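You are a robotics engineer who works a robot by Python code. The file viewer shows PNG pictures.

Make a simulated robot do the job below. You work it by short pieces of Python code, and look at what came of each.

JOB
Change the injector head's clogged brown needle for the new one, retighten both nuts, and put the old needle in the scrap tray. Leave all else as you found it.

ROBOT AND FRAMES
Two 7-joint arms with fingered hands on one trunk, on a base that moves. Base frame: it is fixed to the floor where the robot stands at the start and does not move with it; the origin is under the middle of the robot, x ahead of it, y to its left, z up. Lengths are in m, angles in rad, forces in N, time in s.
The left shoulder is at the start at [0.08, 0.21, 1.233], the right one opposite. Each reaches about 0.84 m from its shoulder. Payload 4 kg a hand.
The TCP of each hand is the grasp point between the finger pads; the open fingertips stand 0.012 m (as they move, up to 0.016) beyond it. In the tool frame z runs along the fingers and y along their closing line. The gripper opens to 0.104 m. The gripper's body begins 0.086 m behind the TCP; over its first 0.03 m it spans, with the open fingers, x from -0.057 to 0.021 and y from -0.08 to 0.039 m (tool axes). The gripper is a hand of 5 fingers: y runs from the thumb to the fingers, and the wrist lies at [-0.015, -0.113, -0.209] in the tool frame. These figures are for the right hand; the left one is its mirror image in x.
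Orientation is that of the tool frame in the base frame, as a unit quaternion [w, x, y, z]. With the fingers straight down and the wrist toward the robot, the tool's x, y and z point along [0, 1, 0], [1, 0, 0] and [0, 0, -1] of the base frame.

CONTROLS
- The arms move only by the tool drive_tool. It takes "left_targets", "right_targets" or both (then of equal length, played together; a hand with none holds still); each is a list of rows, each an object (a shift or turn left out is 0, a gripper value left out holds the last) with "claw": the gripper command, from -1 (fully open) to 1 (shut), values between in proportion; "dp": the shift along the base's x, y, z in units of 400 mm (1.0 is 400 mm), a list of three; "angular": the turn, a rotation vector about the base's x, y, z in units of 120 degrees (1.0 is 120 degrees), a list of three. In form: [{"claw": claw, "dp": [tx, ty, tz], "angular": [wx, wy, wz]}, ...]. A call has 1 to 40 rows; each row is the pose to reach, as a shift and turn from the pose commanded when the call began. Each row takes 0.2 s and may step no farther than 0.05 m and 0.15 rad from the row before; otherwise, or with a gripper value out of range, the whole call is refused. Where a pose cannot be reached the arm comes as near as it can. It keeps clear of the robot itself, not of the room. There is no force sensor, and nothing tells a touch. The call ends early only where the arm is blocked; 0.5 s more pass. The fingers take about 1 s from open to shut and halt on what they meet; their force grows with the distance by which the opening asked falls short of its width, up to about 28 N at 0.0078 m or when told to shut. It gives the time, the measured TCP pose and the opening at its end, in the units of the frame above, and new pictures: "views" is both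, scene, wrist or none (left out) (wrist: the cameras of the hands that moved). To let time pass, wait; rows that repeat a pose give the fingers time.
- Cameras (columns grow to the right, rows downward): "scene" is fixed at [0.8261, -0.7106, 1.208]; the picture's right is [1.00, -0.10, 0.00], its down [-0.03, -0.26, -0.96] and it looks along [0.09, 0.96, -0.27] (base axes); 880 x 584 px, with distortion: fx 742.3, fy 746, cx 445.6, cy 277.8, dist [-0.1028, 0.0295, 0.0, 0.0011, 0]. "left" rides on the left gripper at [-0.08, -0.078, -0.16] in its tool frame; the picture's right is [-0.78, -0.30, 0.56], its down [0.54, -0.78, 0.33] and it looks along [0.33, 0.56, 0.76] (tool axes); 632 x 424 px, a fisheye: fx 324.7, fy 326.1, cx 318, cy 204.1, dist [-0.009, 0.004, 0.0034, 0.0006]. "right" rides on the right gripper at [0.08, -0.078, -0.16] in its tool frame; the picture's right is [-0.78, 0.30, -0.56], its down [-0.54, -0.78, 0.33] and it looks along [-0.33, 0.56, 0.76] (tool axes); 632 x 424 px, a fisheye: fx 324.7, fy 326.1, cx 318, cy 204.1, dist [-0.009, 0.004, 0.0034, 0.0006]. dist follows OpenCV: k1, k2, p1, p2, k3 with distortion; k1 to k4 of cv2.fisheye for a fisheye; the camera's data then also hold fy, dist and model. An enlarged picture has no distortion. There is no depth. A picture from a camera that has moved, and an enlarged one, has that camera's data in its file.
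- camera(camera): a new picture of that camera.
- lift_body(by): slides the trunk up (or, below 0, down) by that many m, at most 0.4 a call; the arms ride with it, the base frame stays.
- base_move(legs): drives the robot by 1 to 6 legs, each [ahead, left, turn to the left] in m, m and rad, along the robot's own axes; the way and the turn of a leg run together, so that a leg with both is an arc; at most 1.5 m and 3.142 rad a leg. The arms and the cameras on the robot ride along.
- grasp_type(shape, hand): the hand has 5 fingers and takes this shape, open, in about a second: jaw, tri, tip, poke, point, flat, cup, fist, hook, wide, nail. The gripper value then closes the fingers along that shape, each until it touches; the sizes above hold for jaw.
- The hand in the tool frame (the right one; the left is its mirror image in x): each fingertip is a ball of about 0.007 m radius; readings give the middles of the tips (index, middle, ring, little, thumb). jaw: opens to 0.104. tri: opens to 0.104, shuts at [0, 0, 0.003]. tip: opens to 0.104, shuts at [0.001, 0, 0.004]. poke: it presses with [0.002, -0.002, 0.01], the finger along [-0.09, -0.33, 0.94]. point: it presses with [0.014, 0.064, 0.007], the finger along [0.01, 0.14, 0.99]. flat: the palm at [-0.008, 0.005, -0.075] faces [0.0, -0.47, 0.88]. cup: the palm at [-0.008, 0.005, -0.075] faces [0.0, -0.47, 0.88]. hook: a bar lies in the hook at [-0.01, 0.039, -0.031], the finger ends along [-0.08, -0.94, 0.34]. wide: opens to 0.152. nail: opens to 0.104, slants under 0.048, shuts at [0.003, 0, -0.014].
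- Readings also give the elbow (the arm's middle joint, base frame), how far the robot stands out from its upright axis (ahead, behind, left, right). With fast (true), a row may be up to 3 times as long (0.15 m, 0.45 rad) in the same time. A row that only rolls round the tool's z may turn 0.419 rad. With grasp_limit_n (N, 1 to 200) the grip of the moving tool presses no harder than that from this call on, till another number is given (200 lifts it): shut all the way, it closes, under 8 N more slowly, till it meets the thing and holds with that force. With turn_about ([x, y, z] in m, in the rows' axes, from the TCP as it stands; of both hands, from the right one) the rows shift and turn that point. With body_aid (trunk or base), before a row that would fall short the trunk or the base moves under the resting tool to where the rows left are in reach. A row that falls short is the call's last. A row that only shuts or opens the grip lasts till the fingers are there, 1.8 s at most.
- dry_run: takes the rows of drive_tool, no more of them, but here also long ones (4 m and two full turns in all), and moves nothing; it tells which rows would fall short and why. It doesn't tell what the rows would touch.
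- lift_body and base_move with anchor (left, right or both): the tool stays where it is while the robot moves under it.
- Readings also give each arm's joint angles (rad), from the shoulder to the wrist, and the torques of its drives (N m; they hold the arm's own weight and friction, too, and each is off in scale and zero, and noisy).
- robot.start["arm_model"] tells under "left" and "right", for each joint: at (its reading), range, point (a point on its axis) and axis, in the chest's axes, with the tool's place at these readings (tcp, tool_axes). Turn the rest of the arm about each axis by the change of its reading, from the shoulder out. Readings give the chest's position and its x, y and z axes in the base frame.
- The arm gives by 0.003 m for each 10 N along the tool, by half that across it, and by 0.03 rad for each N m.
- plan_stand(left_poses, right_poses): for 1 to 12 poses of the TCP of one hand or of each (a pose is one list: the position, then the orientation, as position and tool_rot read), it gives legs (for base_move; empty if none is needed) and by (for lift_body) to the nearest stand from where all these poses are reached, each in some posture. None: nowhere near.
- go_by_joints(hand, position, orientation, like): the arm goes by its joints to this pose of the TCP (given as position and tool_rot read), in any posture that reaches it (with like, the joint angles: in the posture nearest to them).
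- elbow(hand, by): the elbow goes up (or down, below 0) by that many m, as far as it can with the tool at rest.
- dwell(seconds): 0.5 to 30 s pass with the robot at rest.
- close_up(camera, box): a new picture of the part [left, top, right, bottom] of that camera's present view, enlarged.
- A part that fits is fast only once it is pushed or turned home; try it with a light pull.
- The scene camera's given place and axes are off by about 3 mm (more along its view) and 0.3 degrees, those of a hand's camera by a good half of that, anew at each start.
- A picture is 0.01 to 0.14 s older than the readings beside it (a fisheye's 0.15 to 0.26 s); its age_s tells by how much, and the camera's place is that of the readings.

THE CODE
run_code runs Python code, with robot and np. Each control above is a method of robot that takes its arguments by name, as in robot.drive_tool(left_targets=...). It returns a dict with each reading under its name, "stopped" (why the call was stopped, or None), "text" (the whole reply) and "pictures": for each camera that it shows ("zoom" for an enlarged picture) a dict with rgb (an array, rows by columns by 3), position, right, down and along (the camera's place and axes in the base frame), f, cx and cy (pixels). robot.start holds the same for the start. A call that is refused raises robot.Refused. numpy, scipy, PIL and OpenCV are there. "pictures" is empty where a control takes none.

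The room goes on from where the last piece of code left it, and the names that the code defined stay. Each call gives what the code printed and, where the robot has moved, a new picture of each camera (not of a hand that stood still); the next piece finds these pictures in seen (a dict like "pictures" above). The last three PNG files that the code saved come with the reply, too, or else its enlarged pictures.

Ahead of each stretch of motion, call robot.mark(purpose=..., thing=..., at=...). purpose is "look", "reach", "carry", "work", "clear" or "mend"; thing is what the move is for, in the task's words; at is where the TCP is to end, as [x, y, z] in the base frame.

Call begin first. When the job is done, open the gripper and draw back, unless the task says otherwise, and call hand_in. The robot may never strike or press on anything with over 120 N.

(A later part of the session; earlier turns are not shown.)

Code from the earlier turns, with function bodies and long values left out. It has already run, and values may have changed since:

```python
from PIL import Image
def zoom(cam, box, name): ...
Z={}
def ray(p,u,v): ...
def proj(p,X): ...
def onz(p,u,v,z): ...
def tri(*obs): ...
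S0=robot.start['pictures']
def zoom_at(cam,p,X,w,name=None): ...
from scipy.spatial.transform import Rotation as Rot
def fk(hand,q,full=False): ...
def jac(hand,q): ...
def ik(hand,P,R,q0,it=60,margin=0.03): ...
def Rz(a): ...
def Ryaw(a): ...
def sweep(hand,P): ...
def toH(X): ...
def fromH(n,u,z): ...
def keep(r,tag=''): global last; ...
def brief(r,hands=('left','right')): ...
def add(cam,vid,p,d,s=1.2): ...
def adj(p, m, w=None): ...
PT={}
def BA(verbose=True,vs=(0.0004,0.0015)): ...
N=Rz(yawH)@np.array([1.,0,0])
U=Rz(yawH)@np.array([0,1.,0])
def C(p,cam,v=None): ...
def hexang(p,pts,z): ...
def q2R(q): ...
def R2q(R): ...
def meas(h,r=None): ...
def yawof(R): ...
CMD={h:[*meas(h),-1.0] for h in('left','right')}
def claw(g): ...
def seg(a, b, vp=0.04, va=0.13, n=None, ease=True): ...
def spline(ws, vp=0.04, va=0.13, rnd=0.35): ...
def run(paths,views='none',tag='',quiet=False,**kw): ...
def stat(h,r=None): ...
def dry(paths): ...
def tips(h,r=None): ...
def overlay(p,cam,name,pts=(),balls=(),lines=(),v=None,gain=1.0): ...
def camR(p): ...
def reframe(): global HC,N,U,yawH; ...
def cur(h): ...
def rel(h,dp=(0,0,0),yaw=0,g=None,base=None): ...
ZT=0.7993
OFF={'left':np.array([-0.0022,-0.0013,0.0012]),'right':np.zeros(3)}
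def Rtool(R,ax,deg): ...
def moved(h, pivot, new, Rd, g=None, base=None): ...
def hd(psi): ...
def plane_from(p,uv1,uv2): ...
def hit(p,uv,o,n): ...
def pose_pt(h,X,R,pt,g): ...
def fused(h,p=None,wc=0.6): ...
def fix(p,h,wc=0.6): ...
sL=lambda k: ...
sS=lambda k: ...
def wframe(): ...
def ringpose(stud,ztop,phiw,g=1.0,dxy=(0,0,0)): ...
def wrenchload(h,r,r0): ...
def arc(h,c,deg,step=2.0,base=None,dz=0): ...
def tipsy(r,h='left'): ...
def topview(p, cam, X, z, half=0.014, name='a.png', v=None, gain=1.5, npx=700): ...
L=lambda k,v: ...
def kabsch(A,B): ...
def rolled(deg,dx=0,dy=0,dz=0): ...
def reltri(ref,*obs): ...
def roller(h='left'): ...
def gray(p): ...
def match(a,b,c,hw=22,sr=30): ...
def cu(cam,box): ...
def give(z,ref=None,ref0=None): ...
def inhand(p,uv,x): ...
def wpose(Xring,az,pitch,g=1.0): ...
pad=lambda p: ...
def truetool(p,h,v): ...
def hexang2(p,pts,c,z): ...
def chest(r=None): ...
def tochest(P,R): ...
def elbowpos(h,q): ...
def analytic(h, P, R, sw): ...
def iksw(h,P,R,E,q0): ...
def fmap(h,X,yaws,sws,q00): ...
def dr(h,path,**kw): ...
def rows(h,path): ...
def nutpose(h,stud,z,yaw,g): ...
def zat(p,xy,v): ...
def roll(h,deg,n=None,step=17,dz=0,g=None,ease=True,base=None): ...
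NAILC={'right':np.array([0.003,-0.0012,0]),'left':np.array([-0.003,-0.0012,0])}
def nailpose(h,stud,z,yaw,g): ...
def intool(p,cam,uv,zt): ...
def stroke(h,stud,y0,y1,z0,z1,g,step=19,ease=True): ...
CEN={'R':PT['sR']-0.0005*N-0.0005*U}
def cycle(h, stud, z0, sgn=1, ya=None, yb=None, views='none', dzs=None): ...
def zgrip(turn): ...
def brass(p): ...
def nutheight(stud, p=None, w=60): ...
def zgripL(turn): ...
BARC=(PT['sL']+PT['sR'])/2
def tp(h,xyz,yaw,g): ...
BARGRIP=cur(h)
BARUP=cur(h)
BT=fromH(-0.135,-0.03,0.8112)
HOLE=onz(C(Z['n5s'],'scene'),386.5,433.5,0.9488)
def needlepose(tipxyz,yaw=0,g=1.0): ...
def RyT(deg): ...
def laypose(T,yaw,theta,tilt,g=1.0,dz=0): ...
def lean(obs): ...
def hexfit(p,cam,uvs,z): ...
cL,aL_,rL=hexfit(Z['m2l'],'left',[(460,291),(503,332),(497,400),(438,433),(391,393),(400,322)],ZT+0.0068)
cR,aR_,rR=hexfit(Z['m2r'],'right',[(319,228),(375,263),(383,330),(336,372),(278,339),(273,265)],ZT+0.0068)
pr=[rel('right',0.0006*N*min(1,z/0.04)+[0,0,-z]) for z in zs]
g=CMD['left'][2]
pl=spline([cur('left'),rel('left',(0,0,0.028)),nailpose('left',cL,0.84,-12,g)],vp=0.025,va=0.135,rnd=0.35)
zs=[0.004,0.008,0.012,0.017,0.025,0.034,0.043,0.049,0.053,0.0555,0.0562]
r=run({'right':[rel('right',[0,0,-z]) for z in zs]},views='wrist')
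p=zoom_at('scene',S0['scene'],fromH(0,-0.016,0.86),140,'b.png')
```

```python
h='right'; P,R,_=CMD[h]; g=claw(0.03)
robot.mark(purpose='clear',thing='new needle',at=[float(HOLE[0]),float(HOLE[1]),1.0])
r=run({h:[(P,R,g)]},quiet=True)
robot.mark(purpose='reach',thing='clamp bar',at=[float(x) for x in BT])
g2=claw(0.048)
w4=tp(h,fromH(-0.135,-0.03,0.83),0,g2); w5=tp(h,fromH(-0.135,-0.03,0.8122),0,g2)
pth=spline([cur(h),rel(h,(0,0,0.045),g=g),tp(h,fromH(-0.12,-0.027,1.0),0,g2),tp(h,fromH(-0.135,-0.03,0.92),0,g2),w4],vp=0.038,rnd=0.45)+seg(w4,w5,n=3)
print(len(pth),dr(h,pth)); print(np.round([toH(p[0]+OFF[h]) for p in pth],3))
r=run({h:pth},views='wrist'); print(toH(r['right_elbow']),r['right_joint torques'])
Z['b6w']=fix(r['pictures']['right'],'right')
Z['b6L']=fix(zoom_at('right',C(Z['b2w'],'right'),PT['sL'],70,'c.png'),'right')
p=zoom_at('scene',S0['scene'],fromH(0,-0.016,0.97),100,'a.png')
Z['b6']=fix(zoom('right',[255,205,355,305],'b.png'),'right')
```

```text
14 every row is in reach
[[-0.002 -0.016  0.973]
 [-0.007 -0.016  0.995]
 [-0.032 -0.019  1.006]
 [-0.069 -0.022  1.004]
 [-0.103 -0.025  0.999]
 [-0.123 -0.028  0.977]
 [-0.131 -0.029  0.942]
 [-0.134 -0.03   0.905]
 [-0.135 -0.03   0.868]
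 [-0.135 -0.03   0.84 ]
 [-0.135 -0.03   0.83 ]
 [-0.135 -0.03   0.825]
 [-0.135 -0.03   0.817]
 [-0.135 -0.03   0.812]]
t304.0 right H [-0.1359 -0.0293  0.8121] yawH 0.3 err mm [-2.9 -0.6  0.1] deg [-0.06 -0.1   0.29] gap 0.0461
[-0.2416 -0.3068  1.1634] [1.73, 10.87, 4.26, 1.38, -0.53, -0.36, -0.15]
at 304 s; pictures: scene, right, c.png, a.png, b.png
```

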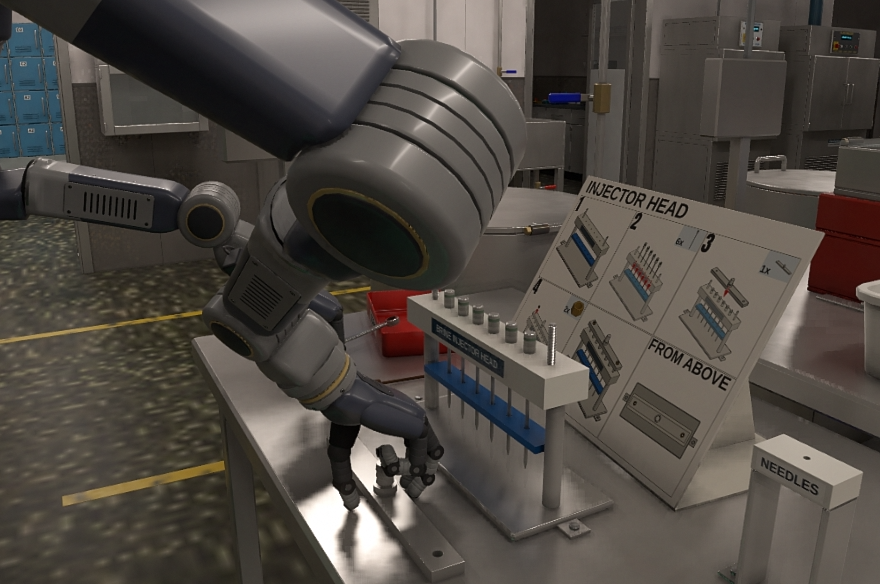

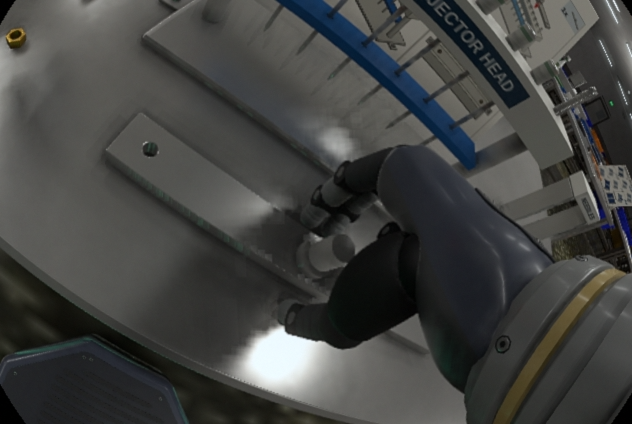

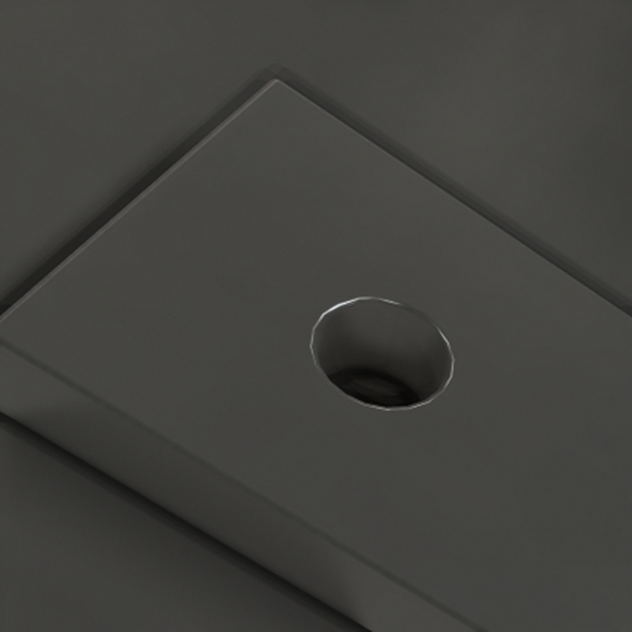

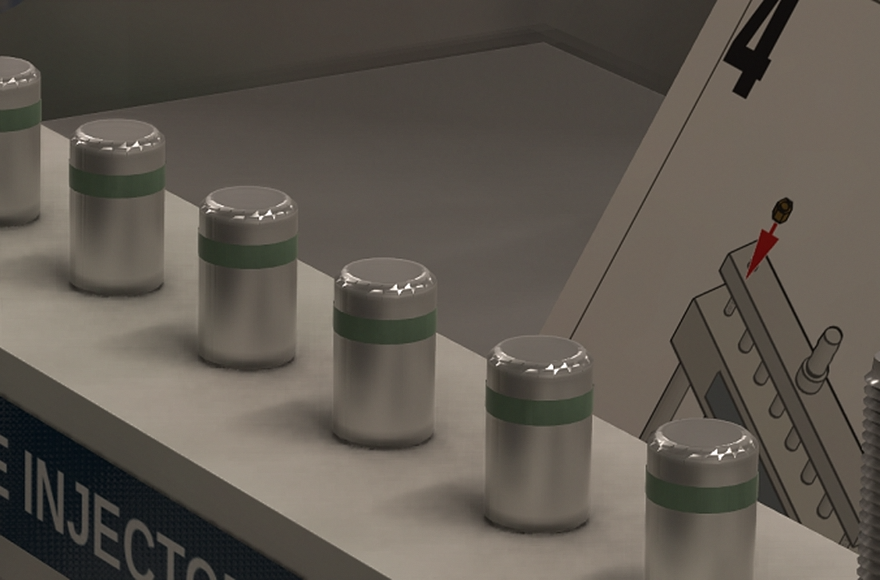

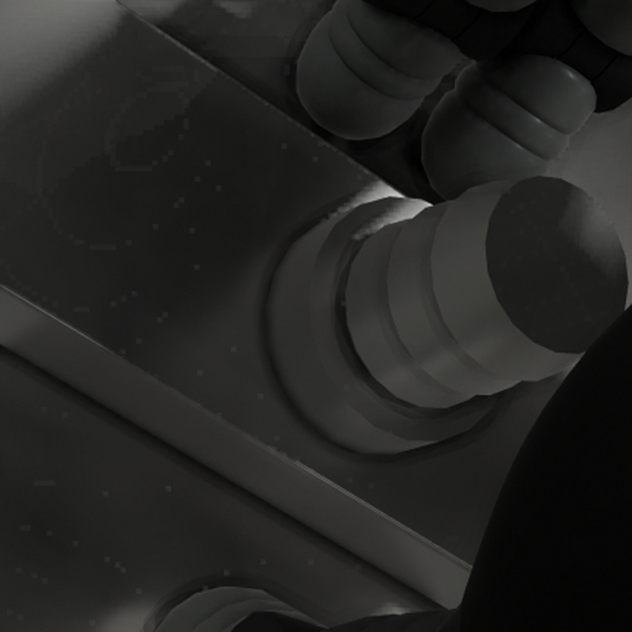

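```python
h='right'
a=rel(h,0.0018*N)
r=run({h:[a,(a[0],a[1],1.0)]},grasp_limit_n=20); print(tipsy(r,h))
robot.mark(purpose='carry',thing='clamp bar (back onto the studs)',at=[float(x) for x in BARGRIP[0]+OFF[h]])
w0=rel(h,(0,0,0.008))
w1=tp(h,fromH(-0.133,-0.03,0.90),0,1.0)
w2=tp(h,fromH(-0.11,-0.024,0.995),0,1.0)
w3=tp(h,fromH(-0.025,-0.004,1.022),0,1.0)
w4=(BARUP[0]+[0,0,0.001],BARUP[1],1.0)
pth=seg(cur(h),w0,n=2)+spline([w0,w1,w2,w3,w4],vp=0.028,rnd=0.6)
print(len(pth),dr(h,pth)); print(np.round([toH(p[0]+OFF[h]) for p in pth],3))
r=run({h:pth},views='wrist'); print(toH(r['right_elbow']),r['right_joint torques'])
Z['b7R']=zoom_at('scene',S0['scene'],PT['sR']+[0,0,0.008],70,'a.png')
Z['b7Ls']=zoom_at('scene',S0['scene'],PT['sL']+[0,0,0.008],70,'b.png')
Z['b7L']=fix(zoom_at('right',C(Z['b2w'],'right'),PT['sL'],70,'c.png'),'right')
```

```text
t305.9 right H [-0.1342 -0.0307  0.8134] yawH 0.1 err mm [-2.4 -1.9  1.4] deg [-0.13 -0.19  0.13] gap 0.0242
[[10.4, 19.9, 3.7], [-8.9, 19.8, 4.0], [-0.6, -21.1, 2.9]]
16 every row is in reach
[[-0.133 -0.03   0.816]
 [-0.133 -0.03   0.82 ]
 [-0.133 -0.03   0.825]
 [-0.133 -0.03   0.84 ]
 [-0.133 -0.03   0.864]
 [-0.132 -0.03   0.89 ]
 [-0.129 -0.029  0.916]
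 [-0.123 -0.027  0.942]
 [-0.116 -0.026  0.968]
 [-0.105 -0.023  0.988]
 [-0.086 -0.018  1.002]
 [-0.062 -0.013  1.01 ]
 [-0.038 -0.007  1.016]
 [-0.016 -0.003  1.014]
 [-0.003 -0.001  1.01 ]
 [ 0.001 -0.     1.008]]
t309.4 right H [0.0006 0.0026 1.0067] yawH 0.3 err mm [-3.   1.5 -0.7] deg [-0.16 -0.03  0.29] gap 0.0217
[-0.1817 -0.3014  1.2685] [1.55, 17.28, 8.44, 0.87, -1.44, 0.24, -0.04]
at 309 s; pictures: scene, right, a.png, b.png, c.png
```

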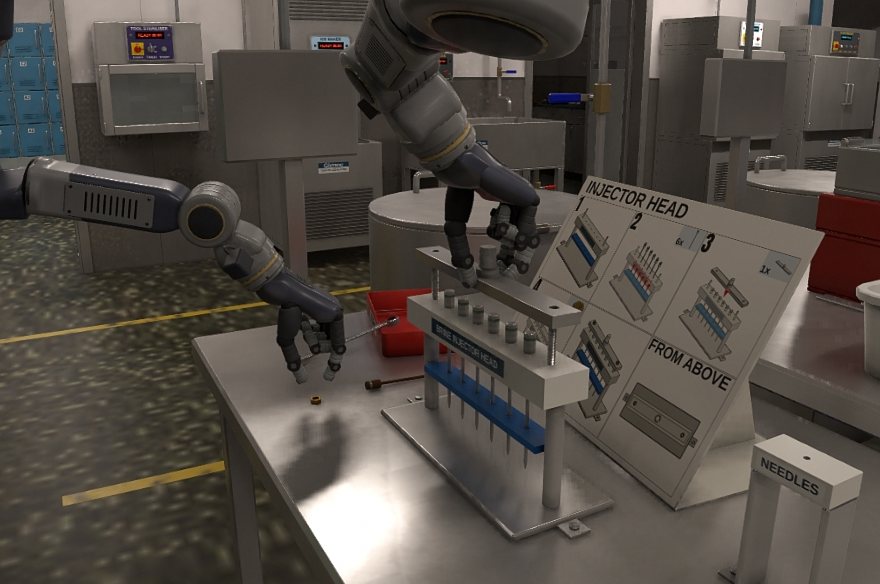

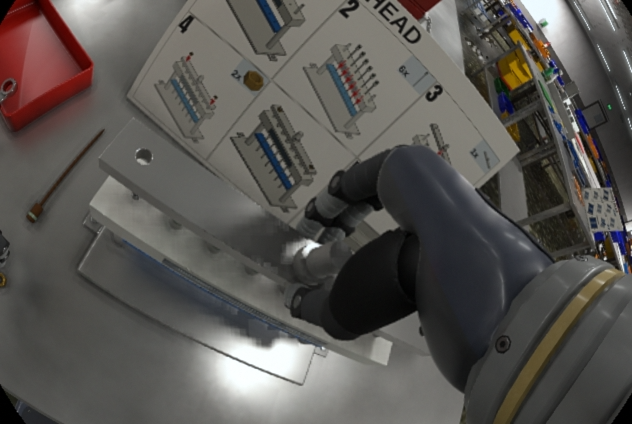

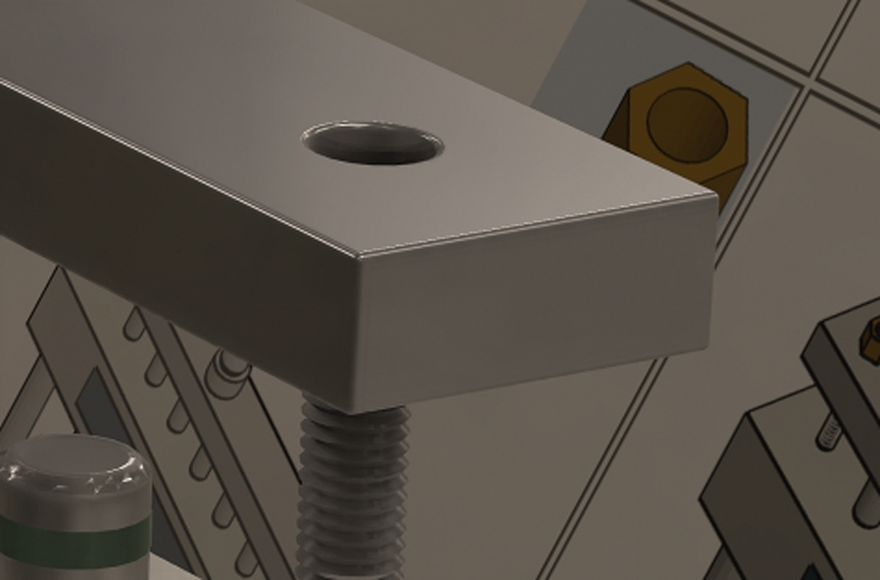

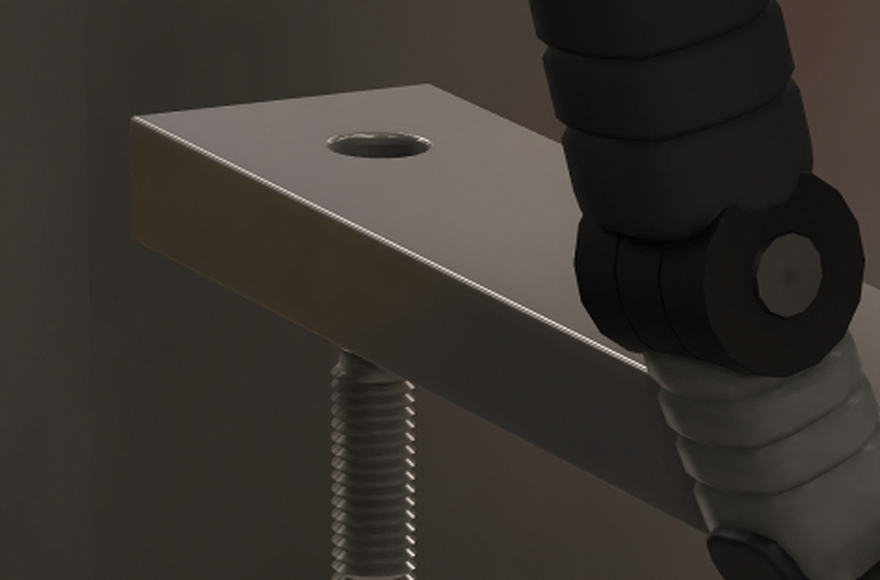

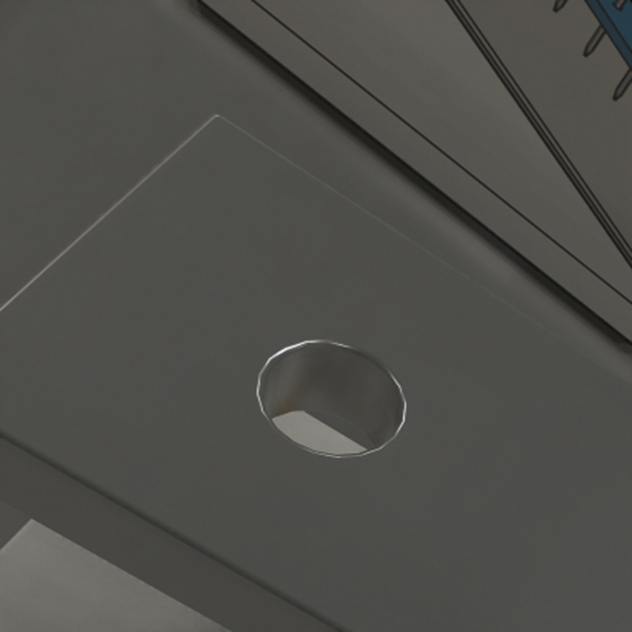

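```python
from scipy.optimize import least_squares
Z['b7B']=fix(zoom('right',[70,105,190,225],'a.png'),'right')
Z['b7E']=fix(zoom('right',[340,300,420,380],'b.png'),'right')
p=Z['b7B']; print(proj(C(p,'right'),np.array([PT['blkFL'],PT['sL']])))
p=Z['b7E']; print(proj(C(p,'right'),np.array([PT['blkFR'],PT['sR'],PT['barFR']+[0,0,0.025]])))
print(proj(C(Z['b7R'],'scene'),np.array([PT['sR'],PT['sR']-[0,0,0.012]])),proj(C(Z['b7Ls'],'scene'),np.array([PT['sL'],PT['sL']-[0,0,0.012]])))
```

```text
[[159.908  489.3112]
 [426.4737 366.1027]]
[[369.5583 500.6906]
 [495.7275 241.1624]
 [709.7451 442.0103]]
[[356.8656 346.9908]
 [351.1115 503.0833]] [[373.2675 347.1089]
 [374.1673 471.3003]]
at 309 s; pictures: a.png, b.png
```

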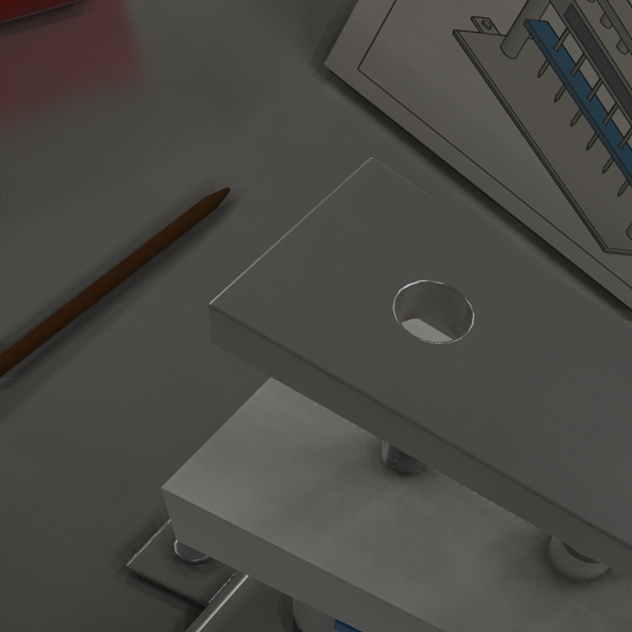

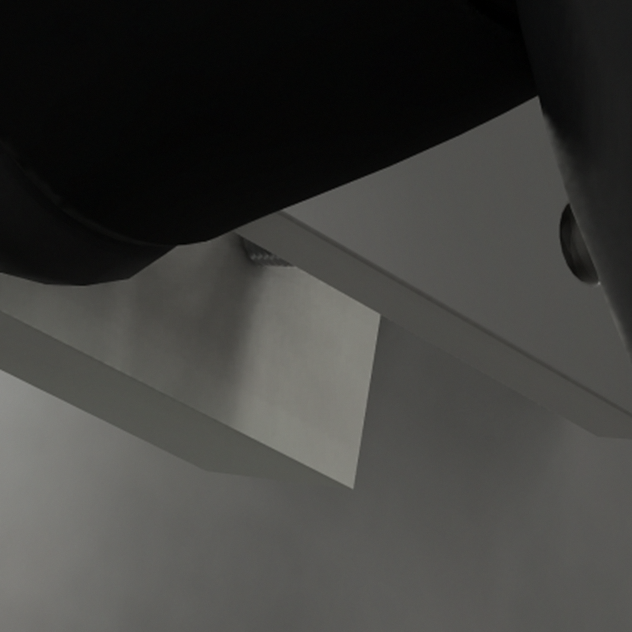

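```python
RH=np.c_[N,U,[0,0,1.]]
BL={'hR':(0,-0.115,0),'hL':(0,0.115,0),'FR':(-0.0157,-0.1348,0),'BR':(0.0157,-0.1348,0),'FL':(-0.0157,0.1348,0),'BL':(0.0157,0.1348,0),'FRb':(-0.0157,-0.1348,-0.012),'BRb':(0.0157,-0.1348,-0.012),'FLb':(-0.0157,0.1348,-0.012)}
def barfit(obs):
    def W(x,k): return fromH(0,0,0)+RH@(x[:3]+Rot.from_rotvec(x[3:]).apply(BL[k]))
    def res(x):
        o=[]
        for q,k,uv in obs:
            c,d=ray(q,*uv); v=W(x,k)-c; o+=list((v-(v@d)*d)*1000)
        return o
    s=least_squares(res,[0,0,1.0,0,0,0]); x=s.x
    print('rms',np.sqrt(np.mean(s.fun**2)).round(2),'centre',np.round(x[:3]*1000,1),'rot deg (n,u,z)',np.round(np.degrees(x[3:]),2))
    for k,st in(('hL','sL'),('hR','sR')):
        b=fromH(0,0,0)+RH@(x[:3]+Rot.from_rotvec(x[3:]).apply(np.array(BL[k])+[0,0,-0.012]))
        print(k,'hole bottom - stud top (n,u,z) mm',np.round((toH(b)-toH(PT[st]))*1000,1))
    return x
qR=C(Z['b7R'],'scene'); qL=C(Z['b7Ls'],'scene'); qh=dict(C(Z['b7B'],'right'))
o,d=ray(qh,163,488); v=PT['blkFL']-o; qh['position']=o+(v-(v@d)*d)
obs=[(qR,'hR',(373,143)),(qR,'FR',(358,257)),(qR,'BR',(717,194)),(qR,'FRb',(353,415)),(qR,'BRb',(709,347)),(qL,'hL',(379,144.5)),(qL,'FL',(133,117)),(qL,'BL',(429,84)),(qL,'FLb',(131,238)),(qh,'hL',(433,311.5)),(qh,'FL',(209,305)),(qh,'BL',(371,158))]
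x=barfit(obs); x2=barfit(obs[:9])
print(toH(CMD['right'][0]+OFF['right']))
```

```text
rms 0.4 centre [   0.4    0.1 1005.5] rot deg (n,u,z) [1.13 0.52 0.22]
hL hole bottom - stud top (n,u,z) mm [-0.1  0.3  7.1]
hR hole bottom - stud top (n,u,z) mm [0.8 0.5 3.3]
rms 0.1 centre [   1.6    1.3 1005.2] rot deg (n,u,z) [1.21 0.53 0.12]
hL hole bottom - stud top (n,u,z) mm [1.3 1.4 6.9]
hR hole bottom - stud top (n,u,z) mm [1.7 1.7 2.9]
[ 0.0008 -0.      1.0076]
at 309 s; pictures: none, as the robot has not moved
```

```python
h='right'; P,R,_=CMD[h]
Rn=Rot.from_rotvec(RH@np.radians([-1.15,-0.5,-0.15])).as_matrix()@R
P1=P-0.0008*N-0.0007*U
pth=[(P1+[0,0,-z],Rn,1.0) for z in(0.001,0.003,0.005,0.0075,0.010,0.012)]
r=run({h:pth},views='wrist'); print(r['right_joint torques'])
Z['b8R']=zoom_at('scene',S0['scene'],PT['sR']+[0,0,0.008],70,'a.png')
Z['b8Ls']=zoom_at('scene',S0['scene'],PT['sL']+[0,0,0.008],70,'b.png')
Z['b8L']=fix(zoom_at('right',C(Z['b2w'],'right'),PT['sL'],70,'c.png'),'right')
```

```text
t311.1 right H [-0.0008 -0.0005  0.9973] yawH -0.4 err mm [-2.6 -1.   1.9] deg [ 0.14  0.01 -0.23] gap 0.0217
[0.72, 17.07, 8.45, 0.31, -1.39, 0.09, -0.11]
at 311 s; pictures: scene, right, a.png, b.png, c.png
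```

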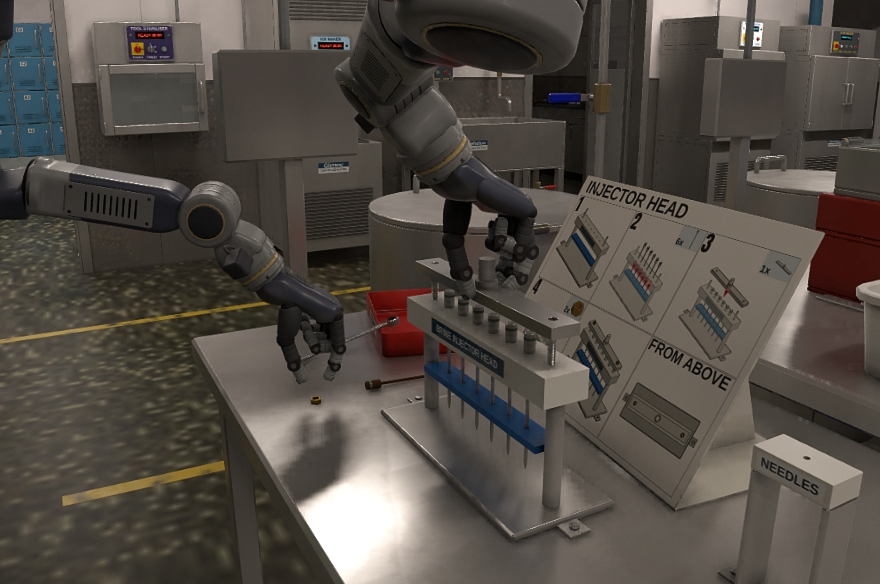

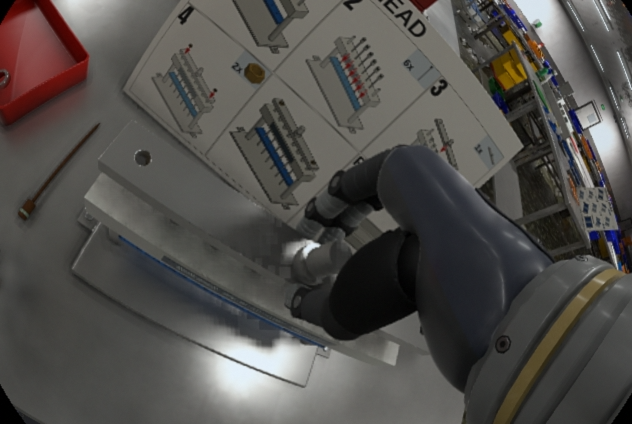

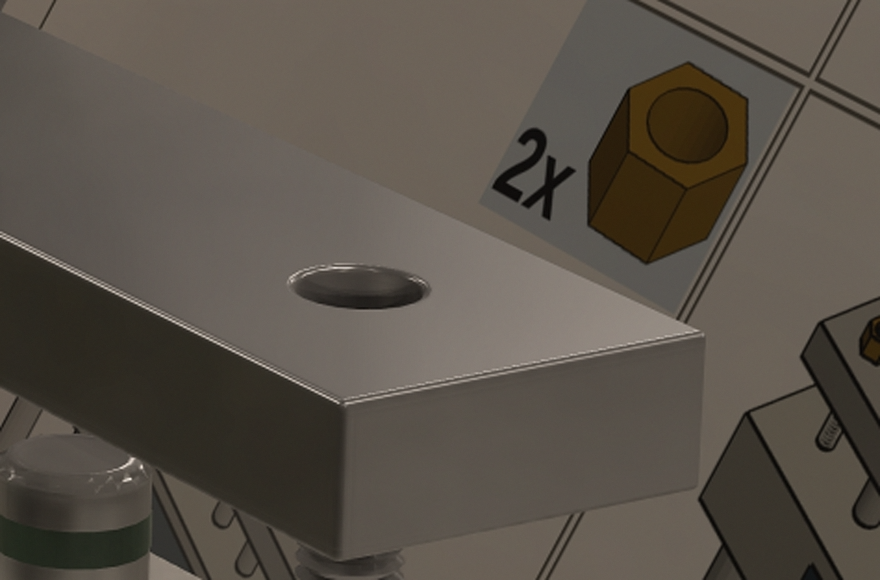

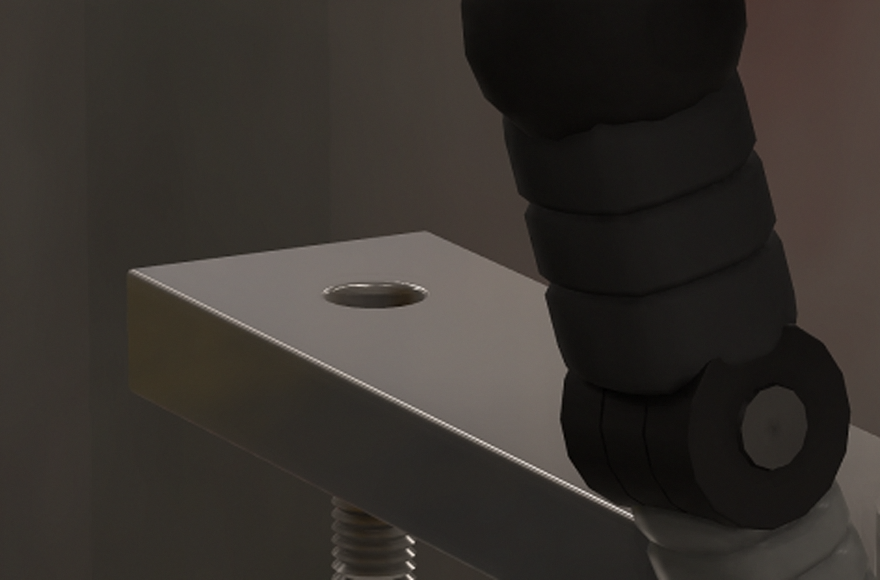

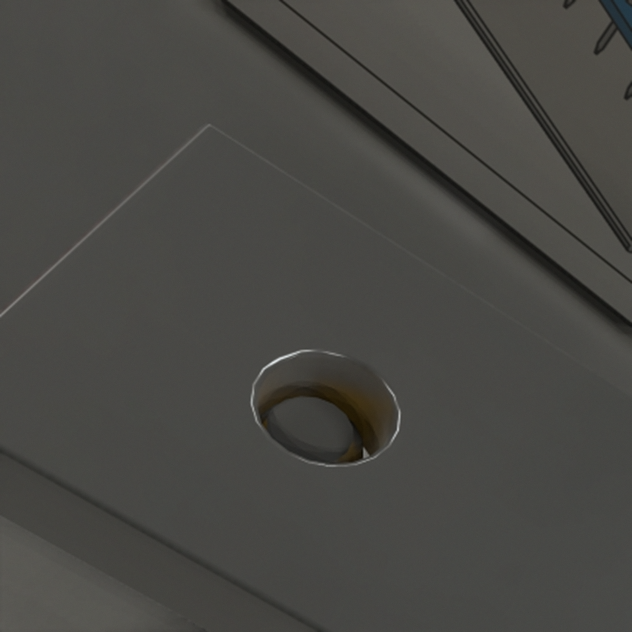

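```python
h='right'
r=run({h:[rel(h,(0,0,-z)) for z in(0.002,0.005,0.008,0.011,0.0128,0.0135)]},views='wrist'); print(r['right_joint torques'])
Z['b9s']=zoom_at('scene',S0['scene'],fromH(0,0,0.99),200,'a.png')
Z['b9L']=fix(zoom_at('right',C(Z['b2w'],'right'),PT['sL'],70,'c.png'),'right')
```

```text
t312.5 right H [-0.0006  0.0005  0.9832] yawH -0.3 err mm [-2.8  0.   1.3] deg [ 0.23 -0.05 -0.13] gap 0.0217
[1.52, 16.33, 7.87, -0.03, -1.12, -0.01, -0.16]
at 312 s; pictures: scene, right, a.png, c.png
```

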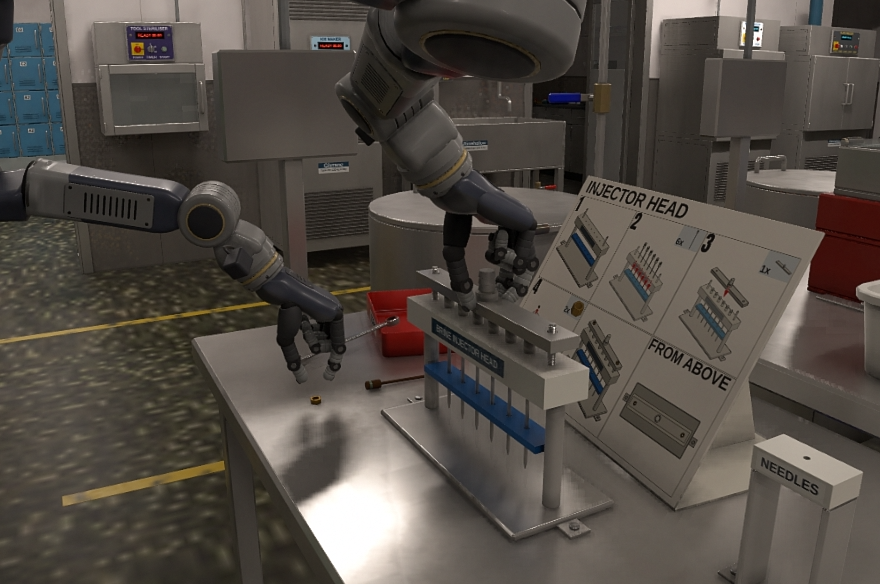

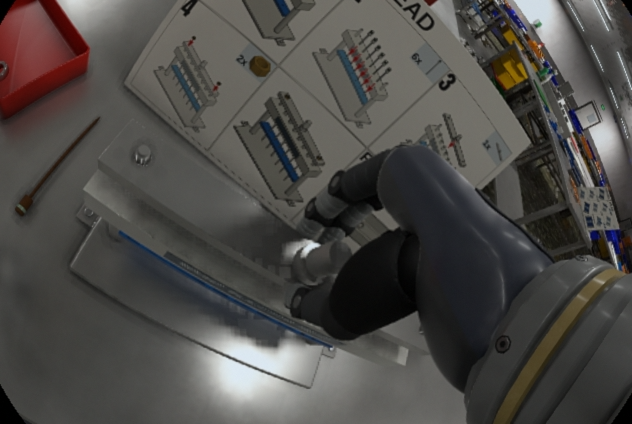

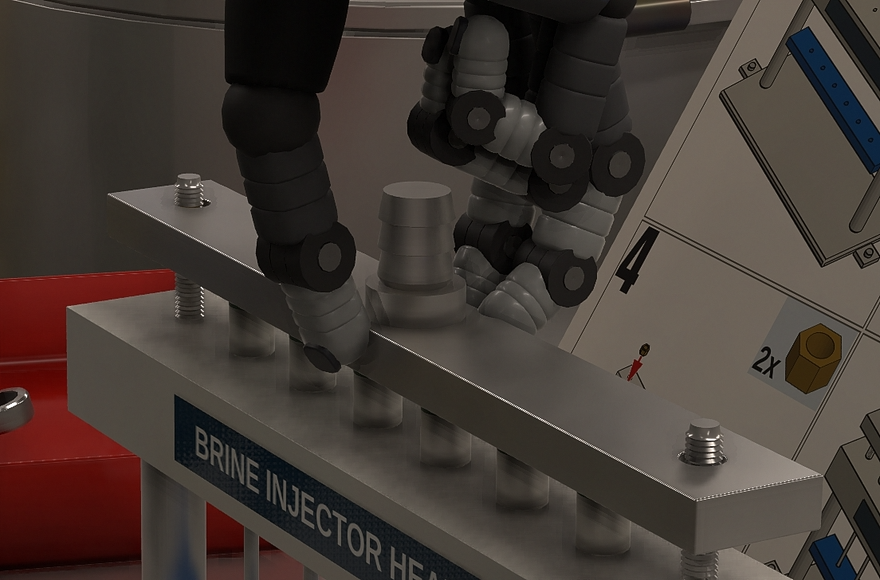

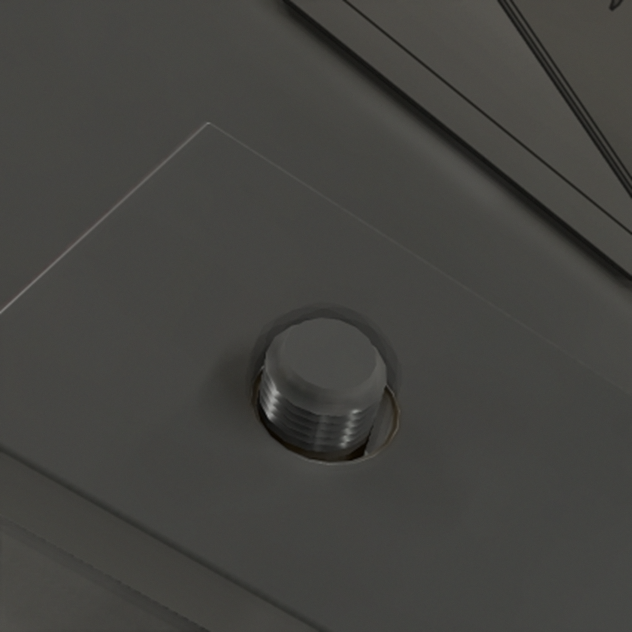

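```python
h='right'; P,R,_=CMD[h]; g=claw(0.048)
robot.mark(purpose='clear',thing='clamp bar',at=[float(BARC[0]),float(BARC[1]),1.04])
r=run({h:[(P,R,g)]},quiet=True)
robot.mark(purpose='reach',thing='right clamp nut',at=[float(cR[0]),float(cR[1]),0.7947])
w1=rel(h,(0,0,0.06),g=g); w2=tp(h,fromH(-0.10,-0.17,1.02),6,g); w3=nailpose(h,cR,0.93,10.3,g); w4=nailpose(h,cR,0.84,10.3,g)
pth=spline([cur(h),w1,w2,w3,w4],vp=0.042,rnd=0.45)
print(len(pth),dr(h,pth)); print(np.round([toH(p[0]+OFF[h]) for p in pth],3))
r=run({h:pth})
r=keep(robot.grasp_type(shape='nail',hand='right')); CMD['right'][2]=-1
r=keep(robot.grasp_type(shape='nail',hand='left')); CMD['left'][2]=-1
print(toH(r['right_elbow']),toH(r['left_elbow']))
Z['m4l']=fix(zoom('left',[322,236,392,306],'a.png'),'left')
Z['m4r']=fix(zoom('right',[240,236,310,306],'b.png'),'right')
```

```text
13 every row is in reach
[[-0.    -0.001  0.993]
 [-0.002 -0.003  1.022]
 [-0.013 -0.023  1.038]
 [-0.034 -0.058  1.035]
 [-0.055 -0.093  1.03 ]
 [-0.076 -0.129  1.025]
 [-0.093 -0.161  1.017]
 [-0.104 -0.19   0.993]
 [-0.109 -0.215  0.96 ]
 [-0.112 -0.233  0.924]
 [-0.113 -0.238  0.884]
 [-0.113 -0.238  0.851]
 [-0.113 -0.238  0.84 ]]
t317.8 right H [-0.112  -0.2369  0.8398] yawH 10.3 err mm [-1.2  0.1 -0. ] deg [ 0.1  -0.05  0.01] gap 0.0481
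[-0.3867 -0.4673  1.2091] [-0.5058  0.3689  1.0893]
at 320 s; pictures: scene, right, left, a.png, b.png
```

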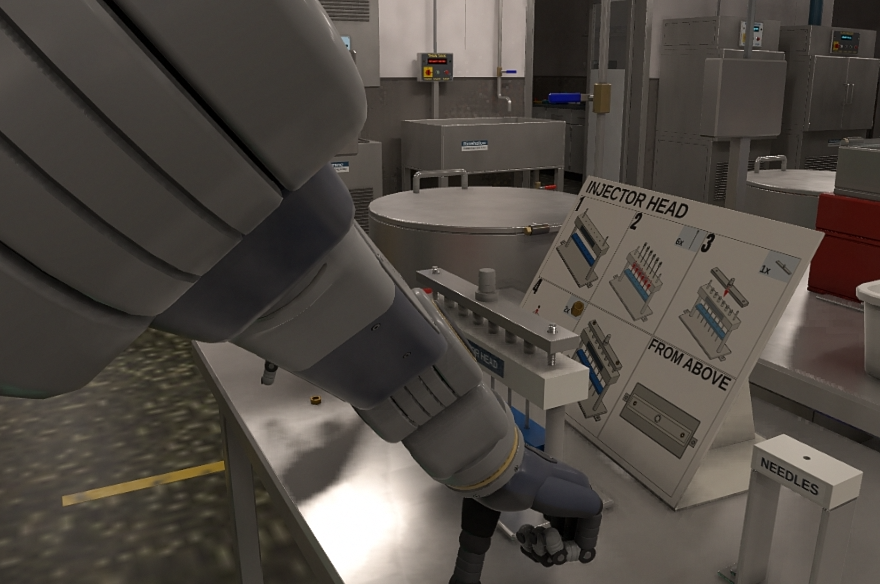

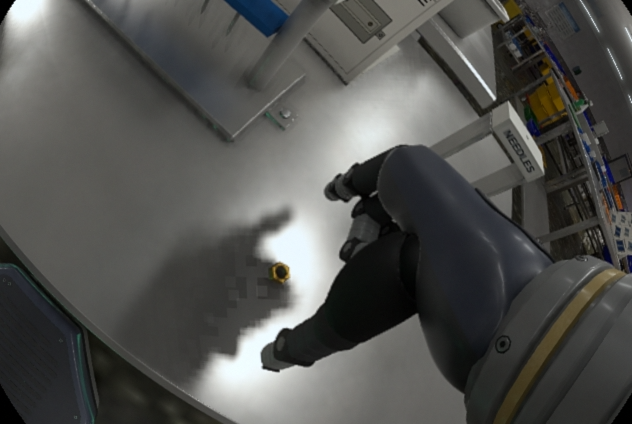

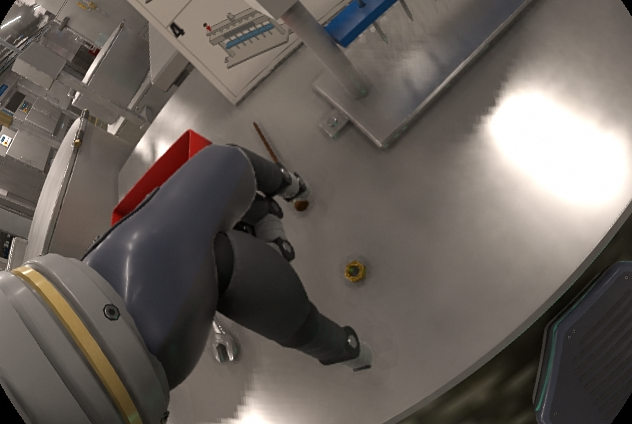

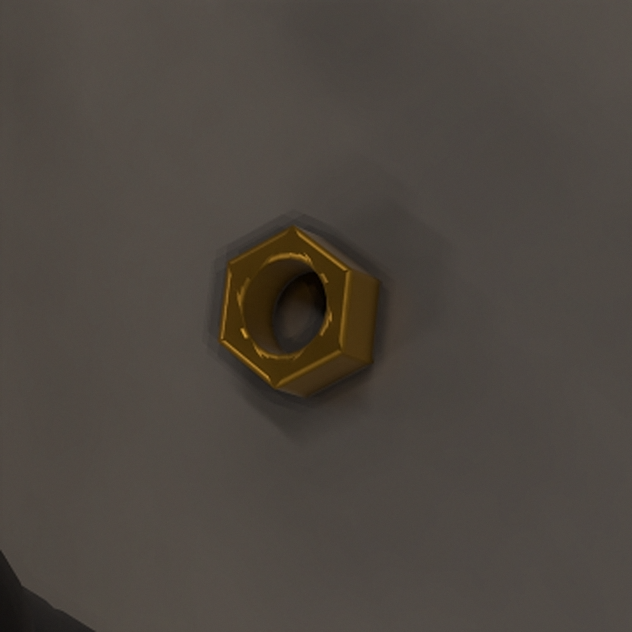

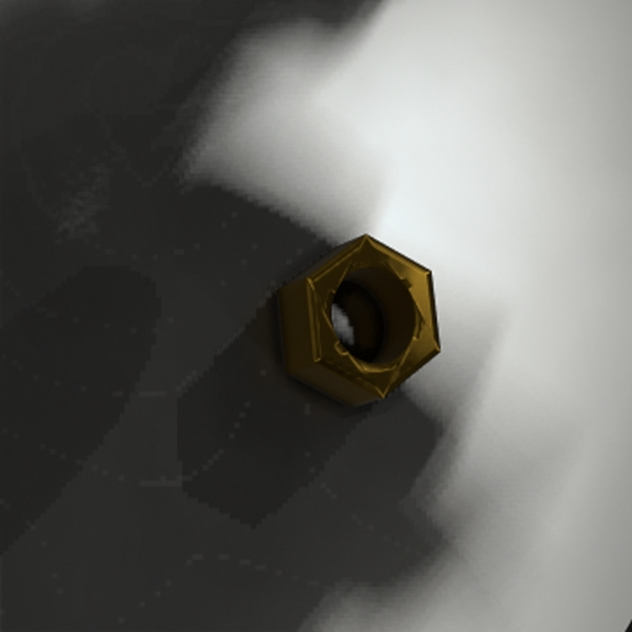

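```python
c2L,a2L,_=hexfit(Z['m4l'],'left',[(294,226),(348,268),(343,350),(275,388),(220,341),(228,264)],ZT+0.0068)
c2R,a2R,_=hexfit(Z['m4r'],'right',[(366,234),(431,270),(440,350),(385,399),(316,361),(308,278)],ZT+0.0068)
print(toH(c2L),a2L,toH(c2R),a2R)
cL=(cL+c2L)/2; cR=(cR+c2R)/2; yL=(aL_+a2L)/2-30; yR=(aR_+a2R)/2+30; print(yL,yR)
h='left'; g=claw(0.024)
robot.mark(purpose='reach',thing='left clamp nut',at=[float(cL[0]),float(cL[1]),0.7947])
pth=[nailpose(h,cL,z,yL,gg) for z,gg in((0.838,-0.5),(0.834,0),(0.829,0.4),(0.823,g),(0.816,g),(0.808,g),(0.801,g),(0.797,g),(0.7947,g))]
r=run({h:pth},views='wrist'); print(tipsy(r,h),r['left_joint torques'])
Z['m5l']=fix(zoom('left',[267,205,367,305],'a.png'),'left')
```

```text
[-0.1193  0.2209  0.8061] 17.538392456241905 [-0.1152 -0.2345  0.8061] -18.606144011964986
-12.322453396842683 10.851625782181593
t322.7 left H [-0.1182  0.2247  0.7949] yawH -12.4 err mm [-3.7 -0.1  1.5] deg [ 0.15  0.18 -0.09] gap 0.0233
[[-1.5, 19.1, -14.0], [8.7, -4.0, -46.7], [-1.2, -20.7, -14.9]] [-0.45, 4.07, 2.2, 4.68, -0.24, 0.73, -0.08]
at 323 s; pictures: scene, left, a.png
```

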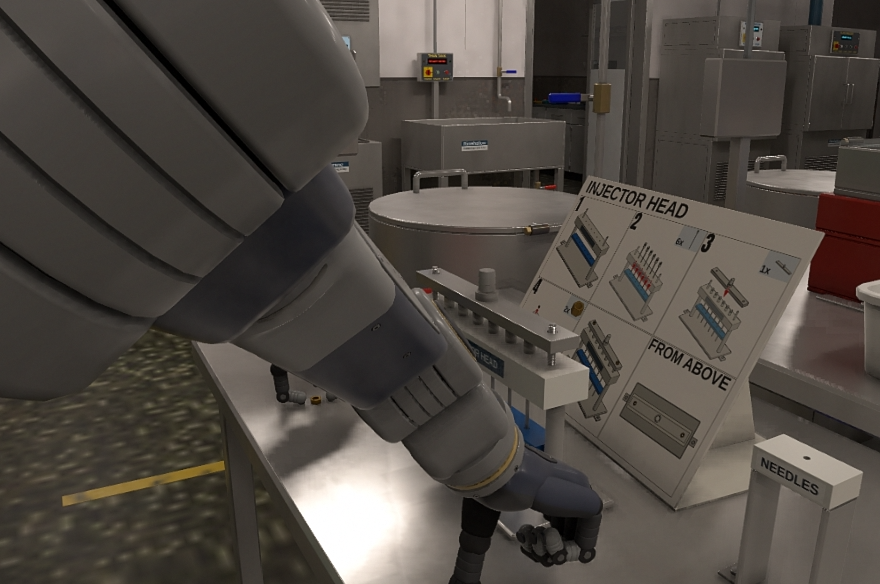

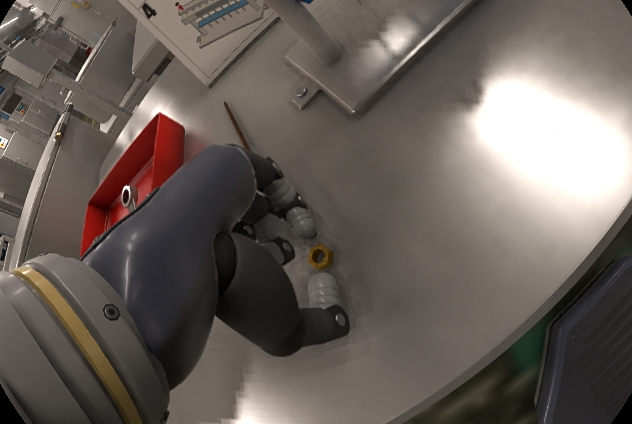

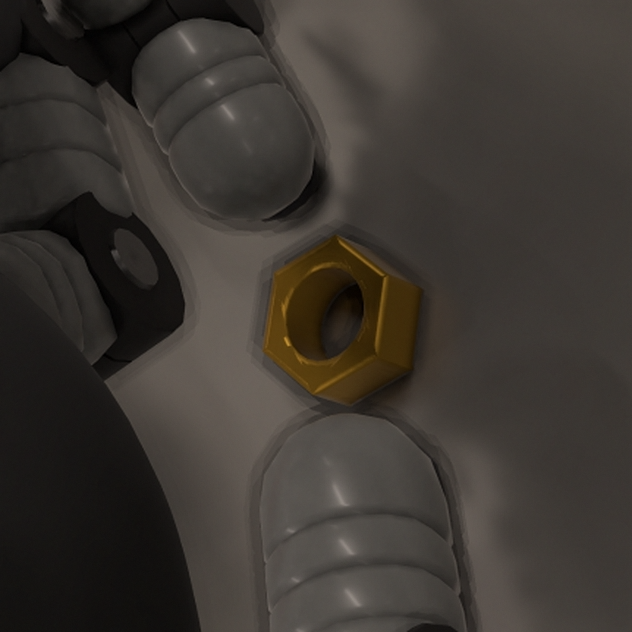

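```python
p=zoom_at('scene',S0['scene'],cL,70); overlay(p,'scene','a.png',pts=[cL],gain=1.3)
c,a,_=hexfit(Z['m5l'],'left',[(337,236),(387,276),(378,353),(314,394),(263,349),(274,271)],ZT+0.0068)
Pf,Rf=Z['m5l']['tool']; print(np.round(Rf.T@(c-Pf)*1000,1),a)
```

```text
[ -3.8  -0.7 -11.4] 16.81253717979919
at 325 s; pictures: a.png
```

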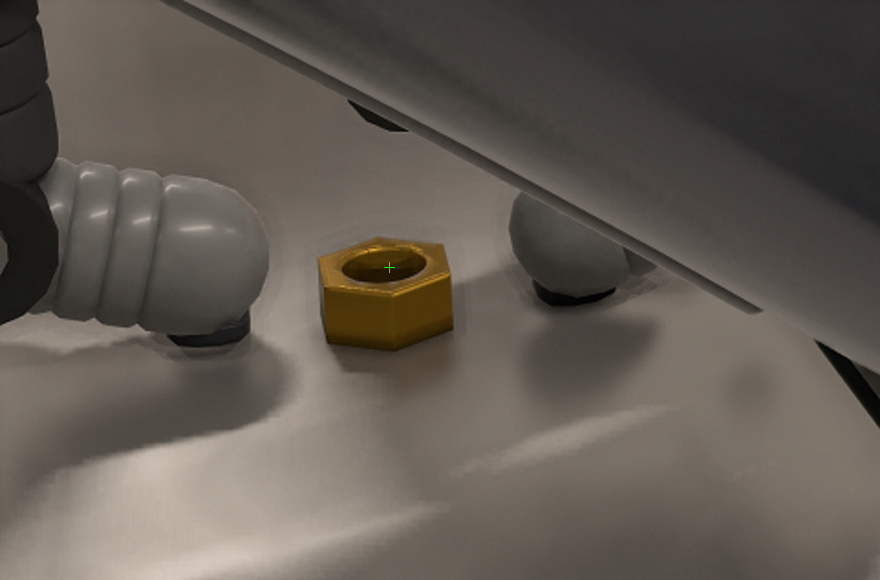

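```python
h='left'; a=rel(h,(0,0,-0.0014))
r=run({h:[a,(a[0],a[1],1.0)]},grasp_limit_n=5); print(tipsy(r,h))
Z['m6l']=fix(cu('left',[267,205,367,305]),'left')
robot.mark(purpose='carry',thing='left clamp nut (onto its stud)',at=[float(CEN['L'][0]),float(CEN['L'][1]),0.981])
r=run({h:[rel(h,(0,0,z)) for z in(0.004,0.011,0.019)]},views='wrist'); print(tipsy(r,h))
Z['m7l']=fix(cu('left',[267,205,367,305]),'left')
Image.fromarray(np.hstack([Z['m6l']['rgb'],Z['m7l']['rgb']])).save('a.png')
p=zoom_at('scene',S0['scene'],cL+[0,0,0.012],70,'b.png')
```

```text
t328.1 left H [-0.1168  0.225   0.7942] yawH -12.4 err mm [-2.5  0.7  2.2] deg [-0.01  0.16 -0.09] gap 0.0087
[[-4.5, 9.8, -14.1], [9.4, -4.3, -49.1], [-3.0, -13.9, -15.7]]
t329.3 left H [-0.1172  0.224   0.8114] yawH -12.4 err mm [-2.5 -0.4  0.4] deg [ 0.15  0.18 -0.09] gap 0.0076
[[-2.9, 10.1, -12.5], [8.9, -2.2, -57.2], [-3.0, -13.9, -15.7]]
at 331 s; pictures: scene, left, a.png, b.png
```

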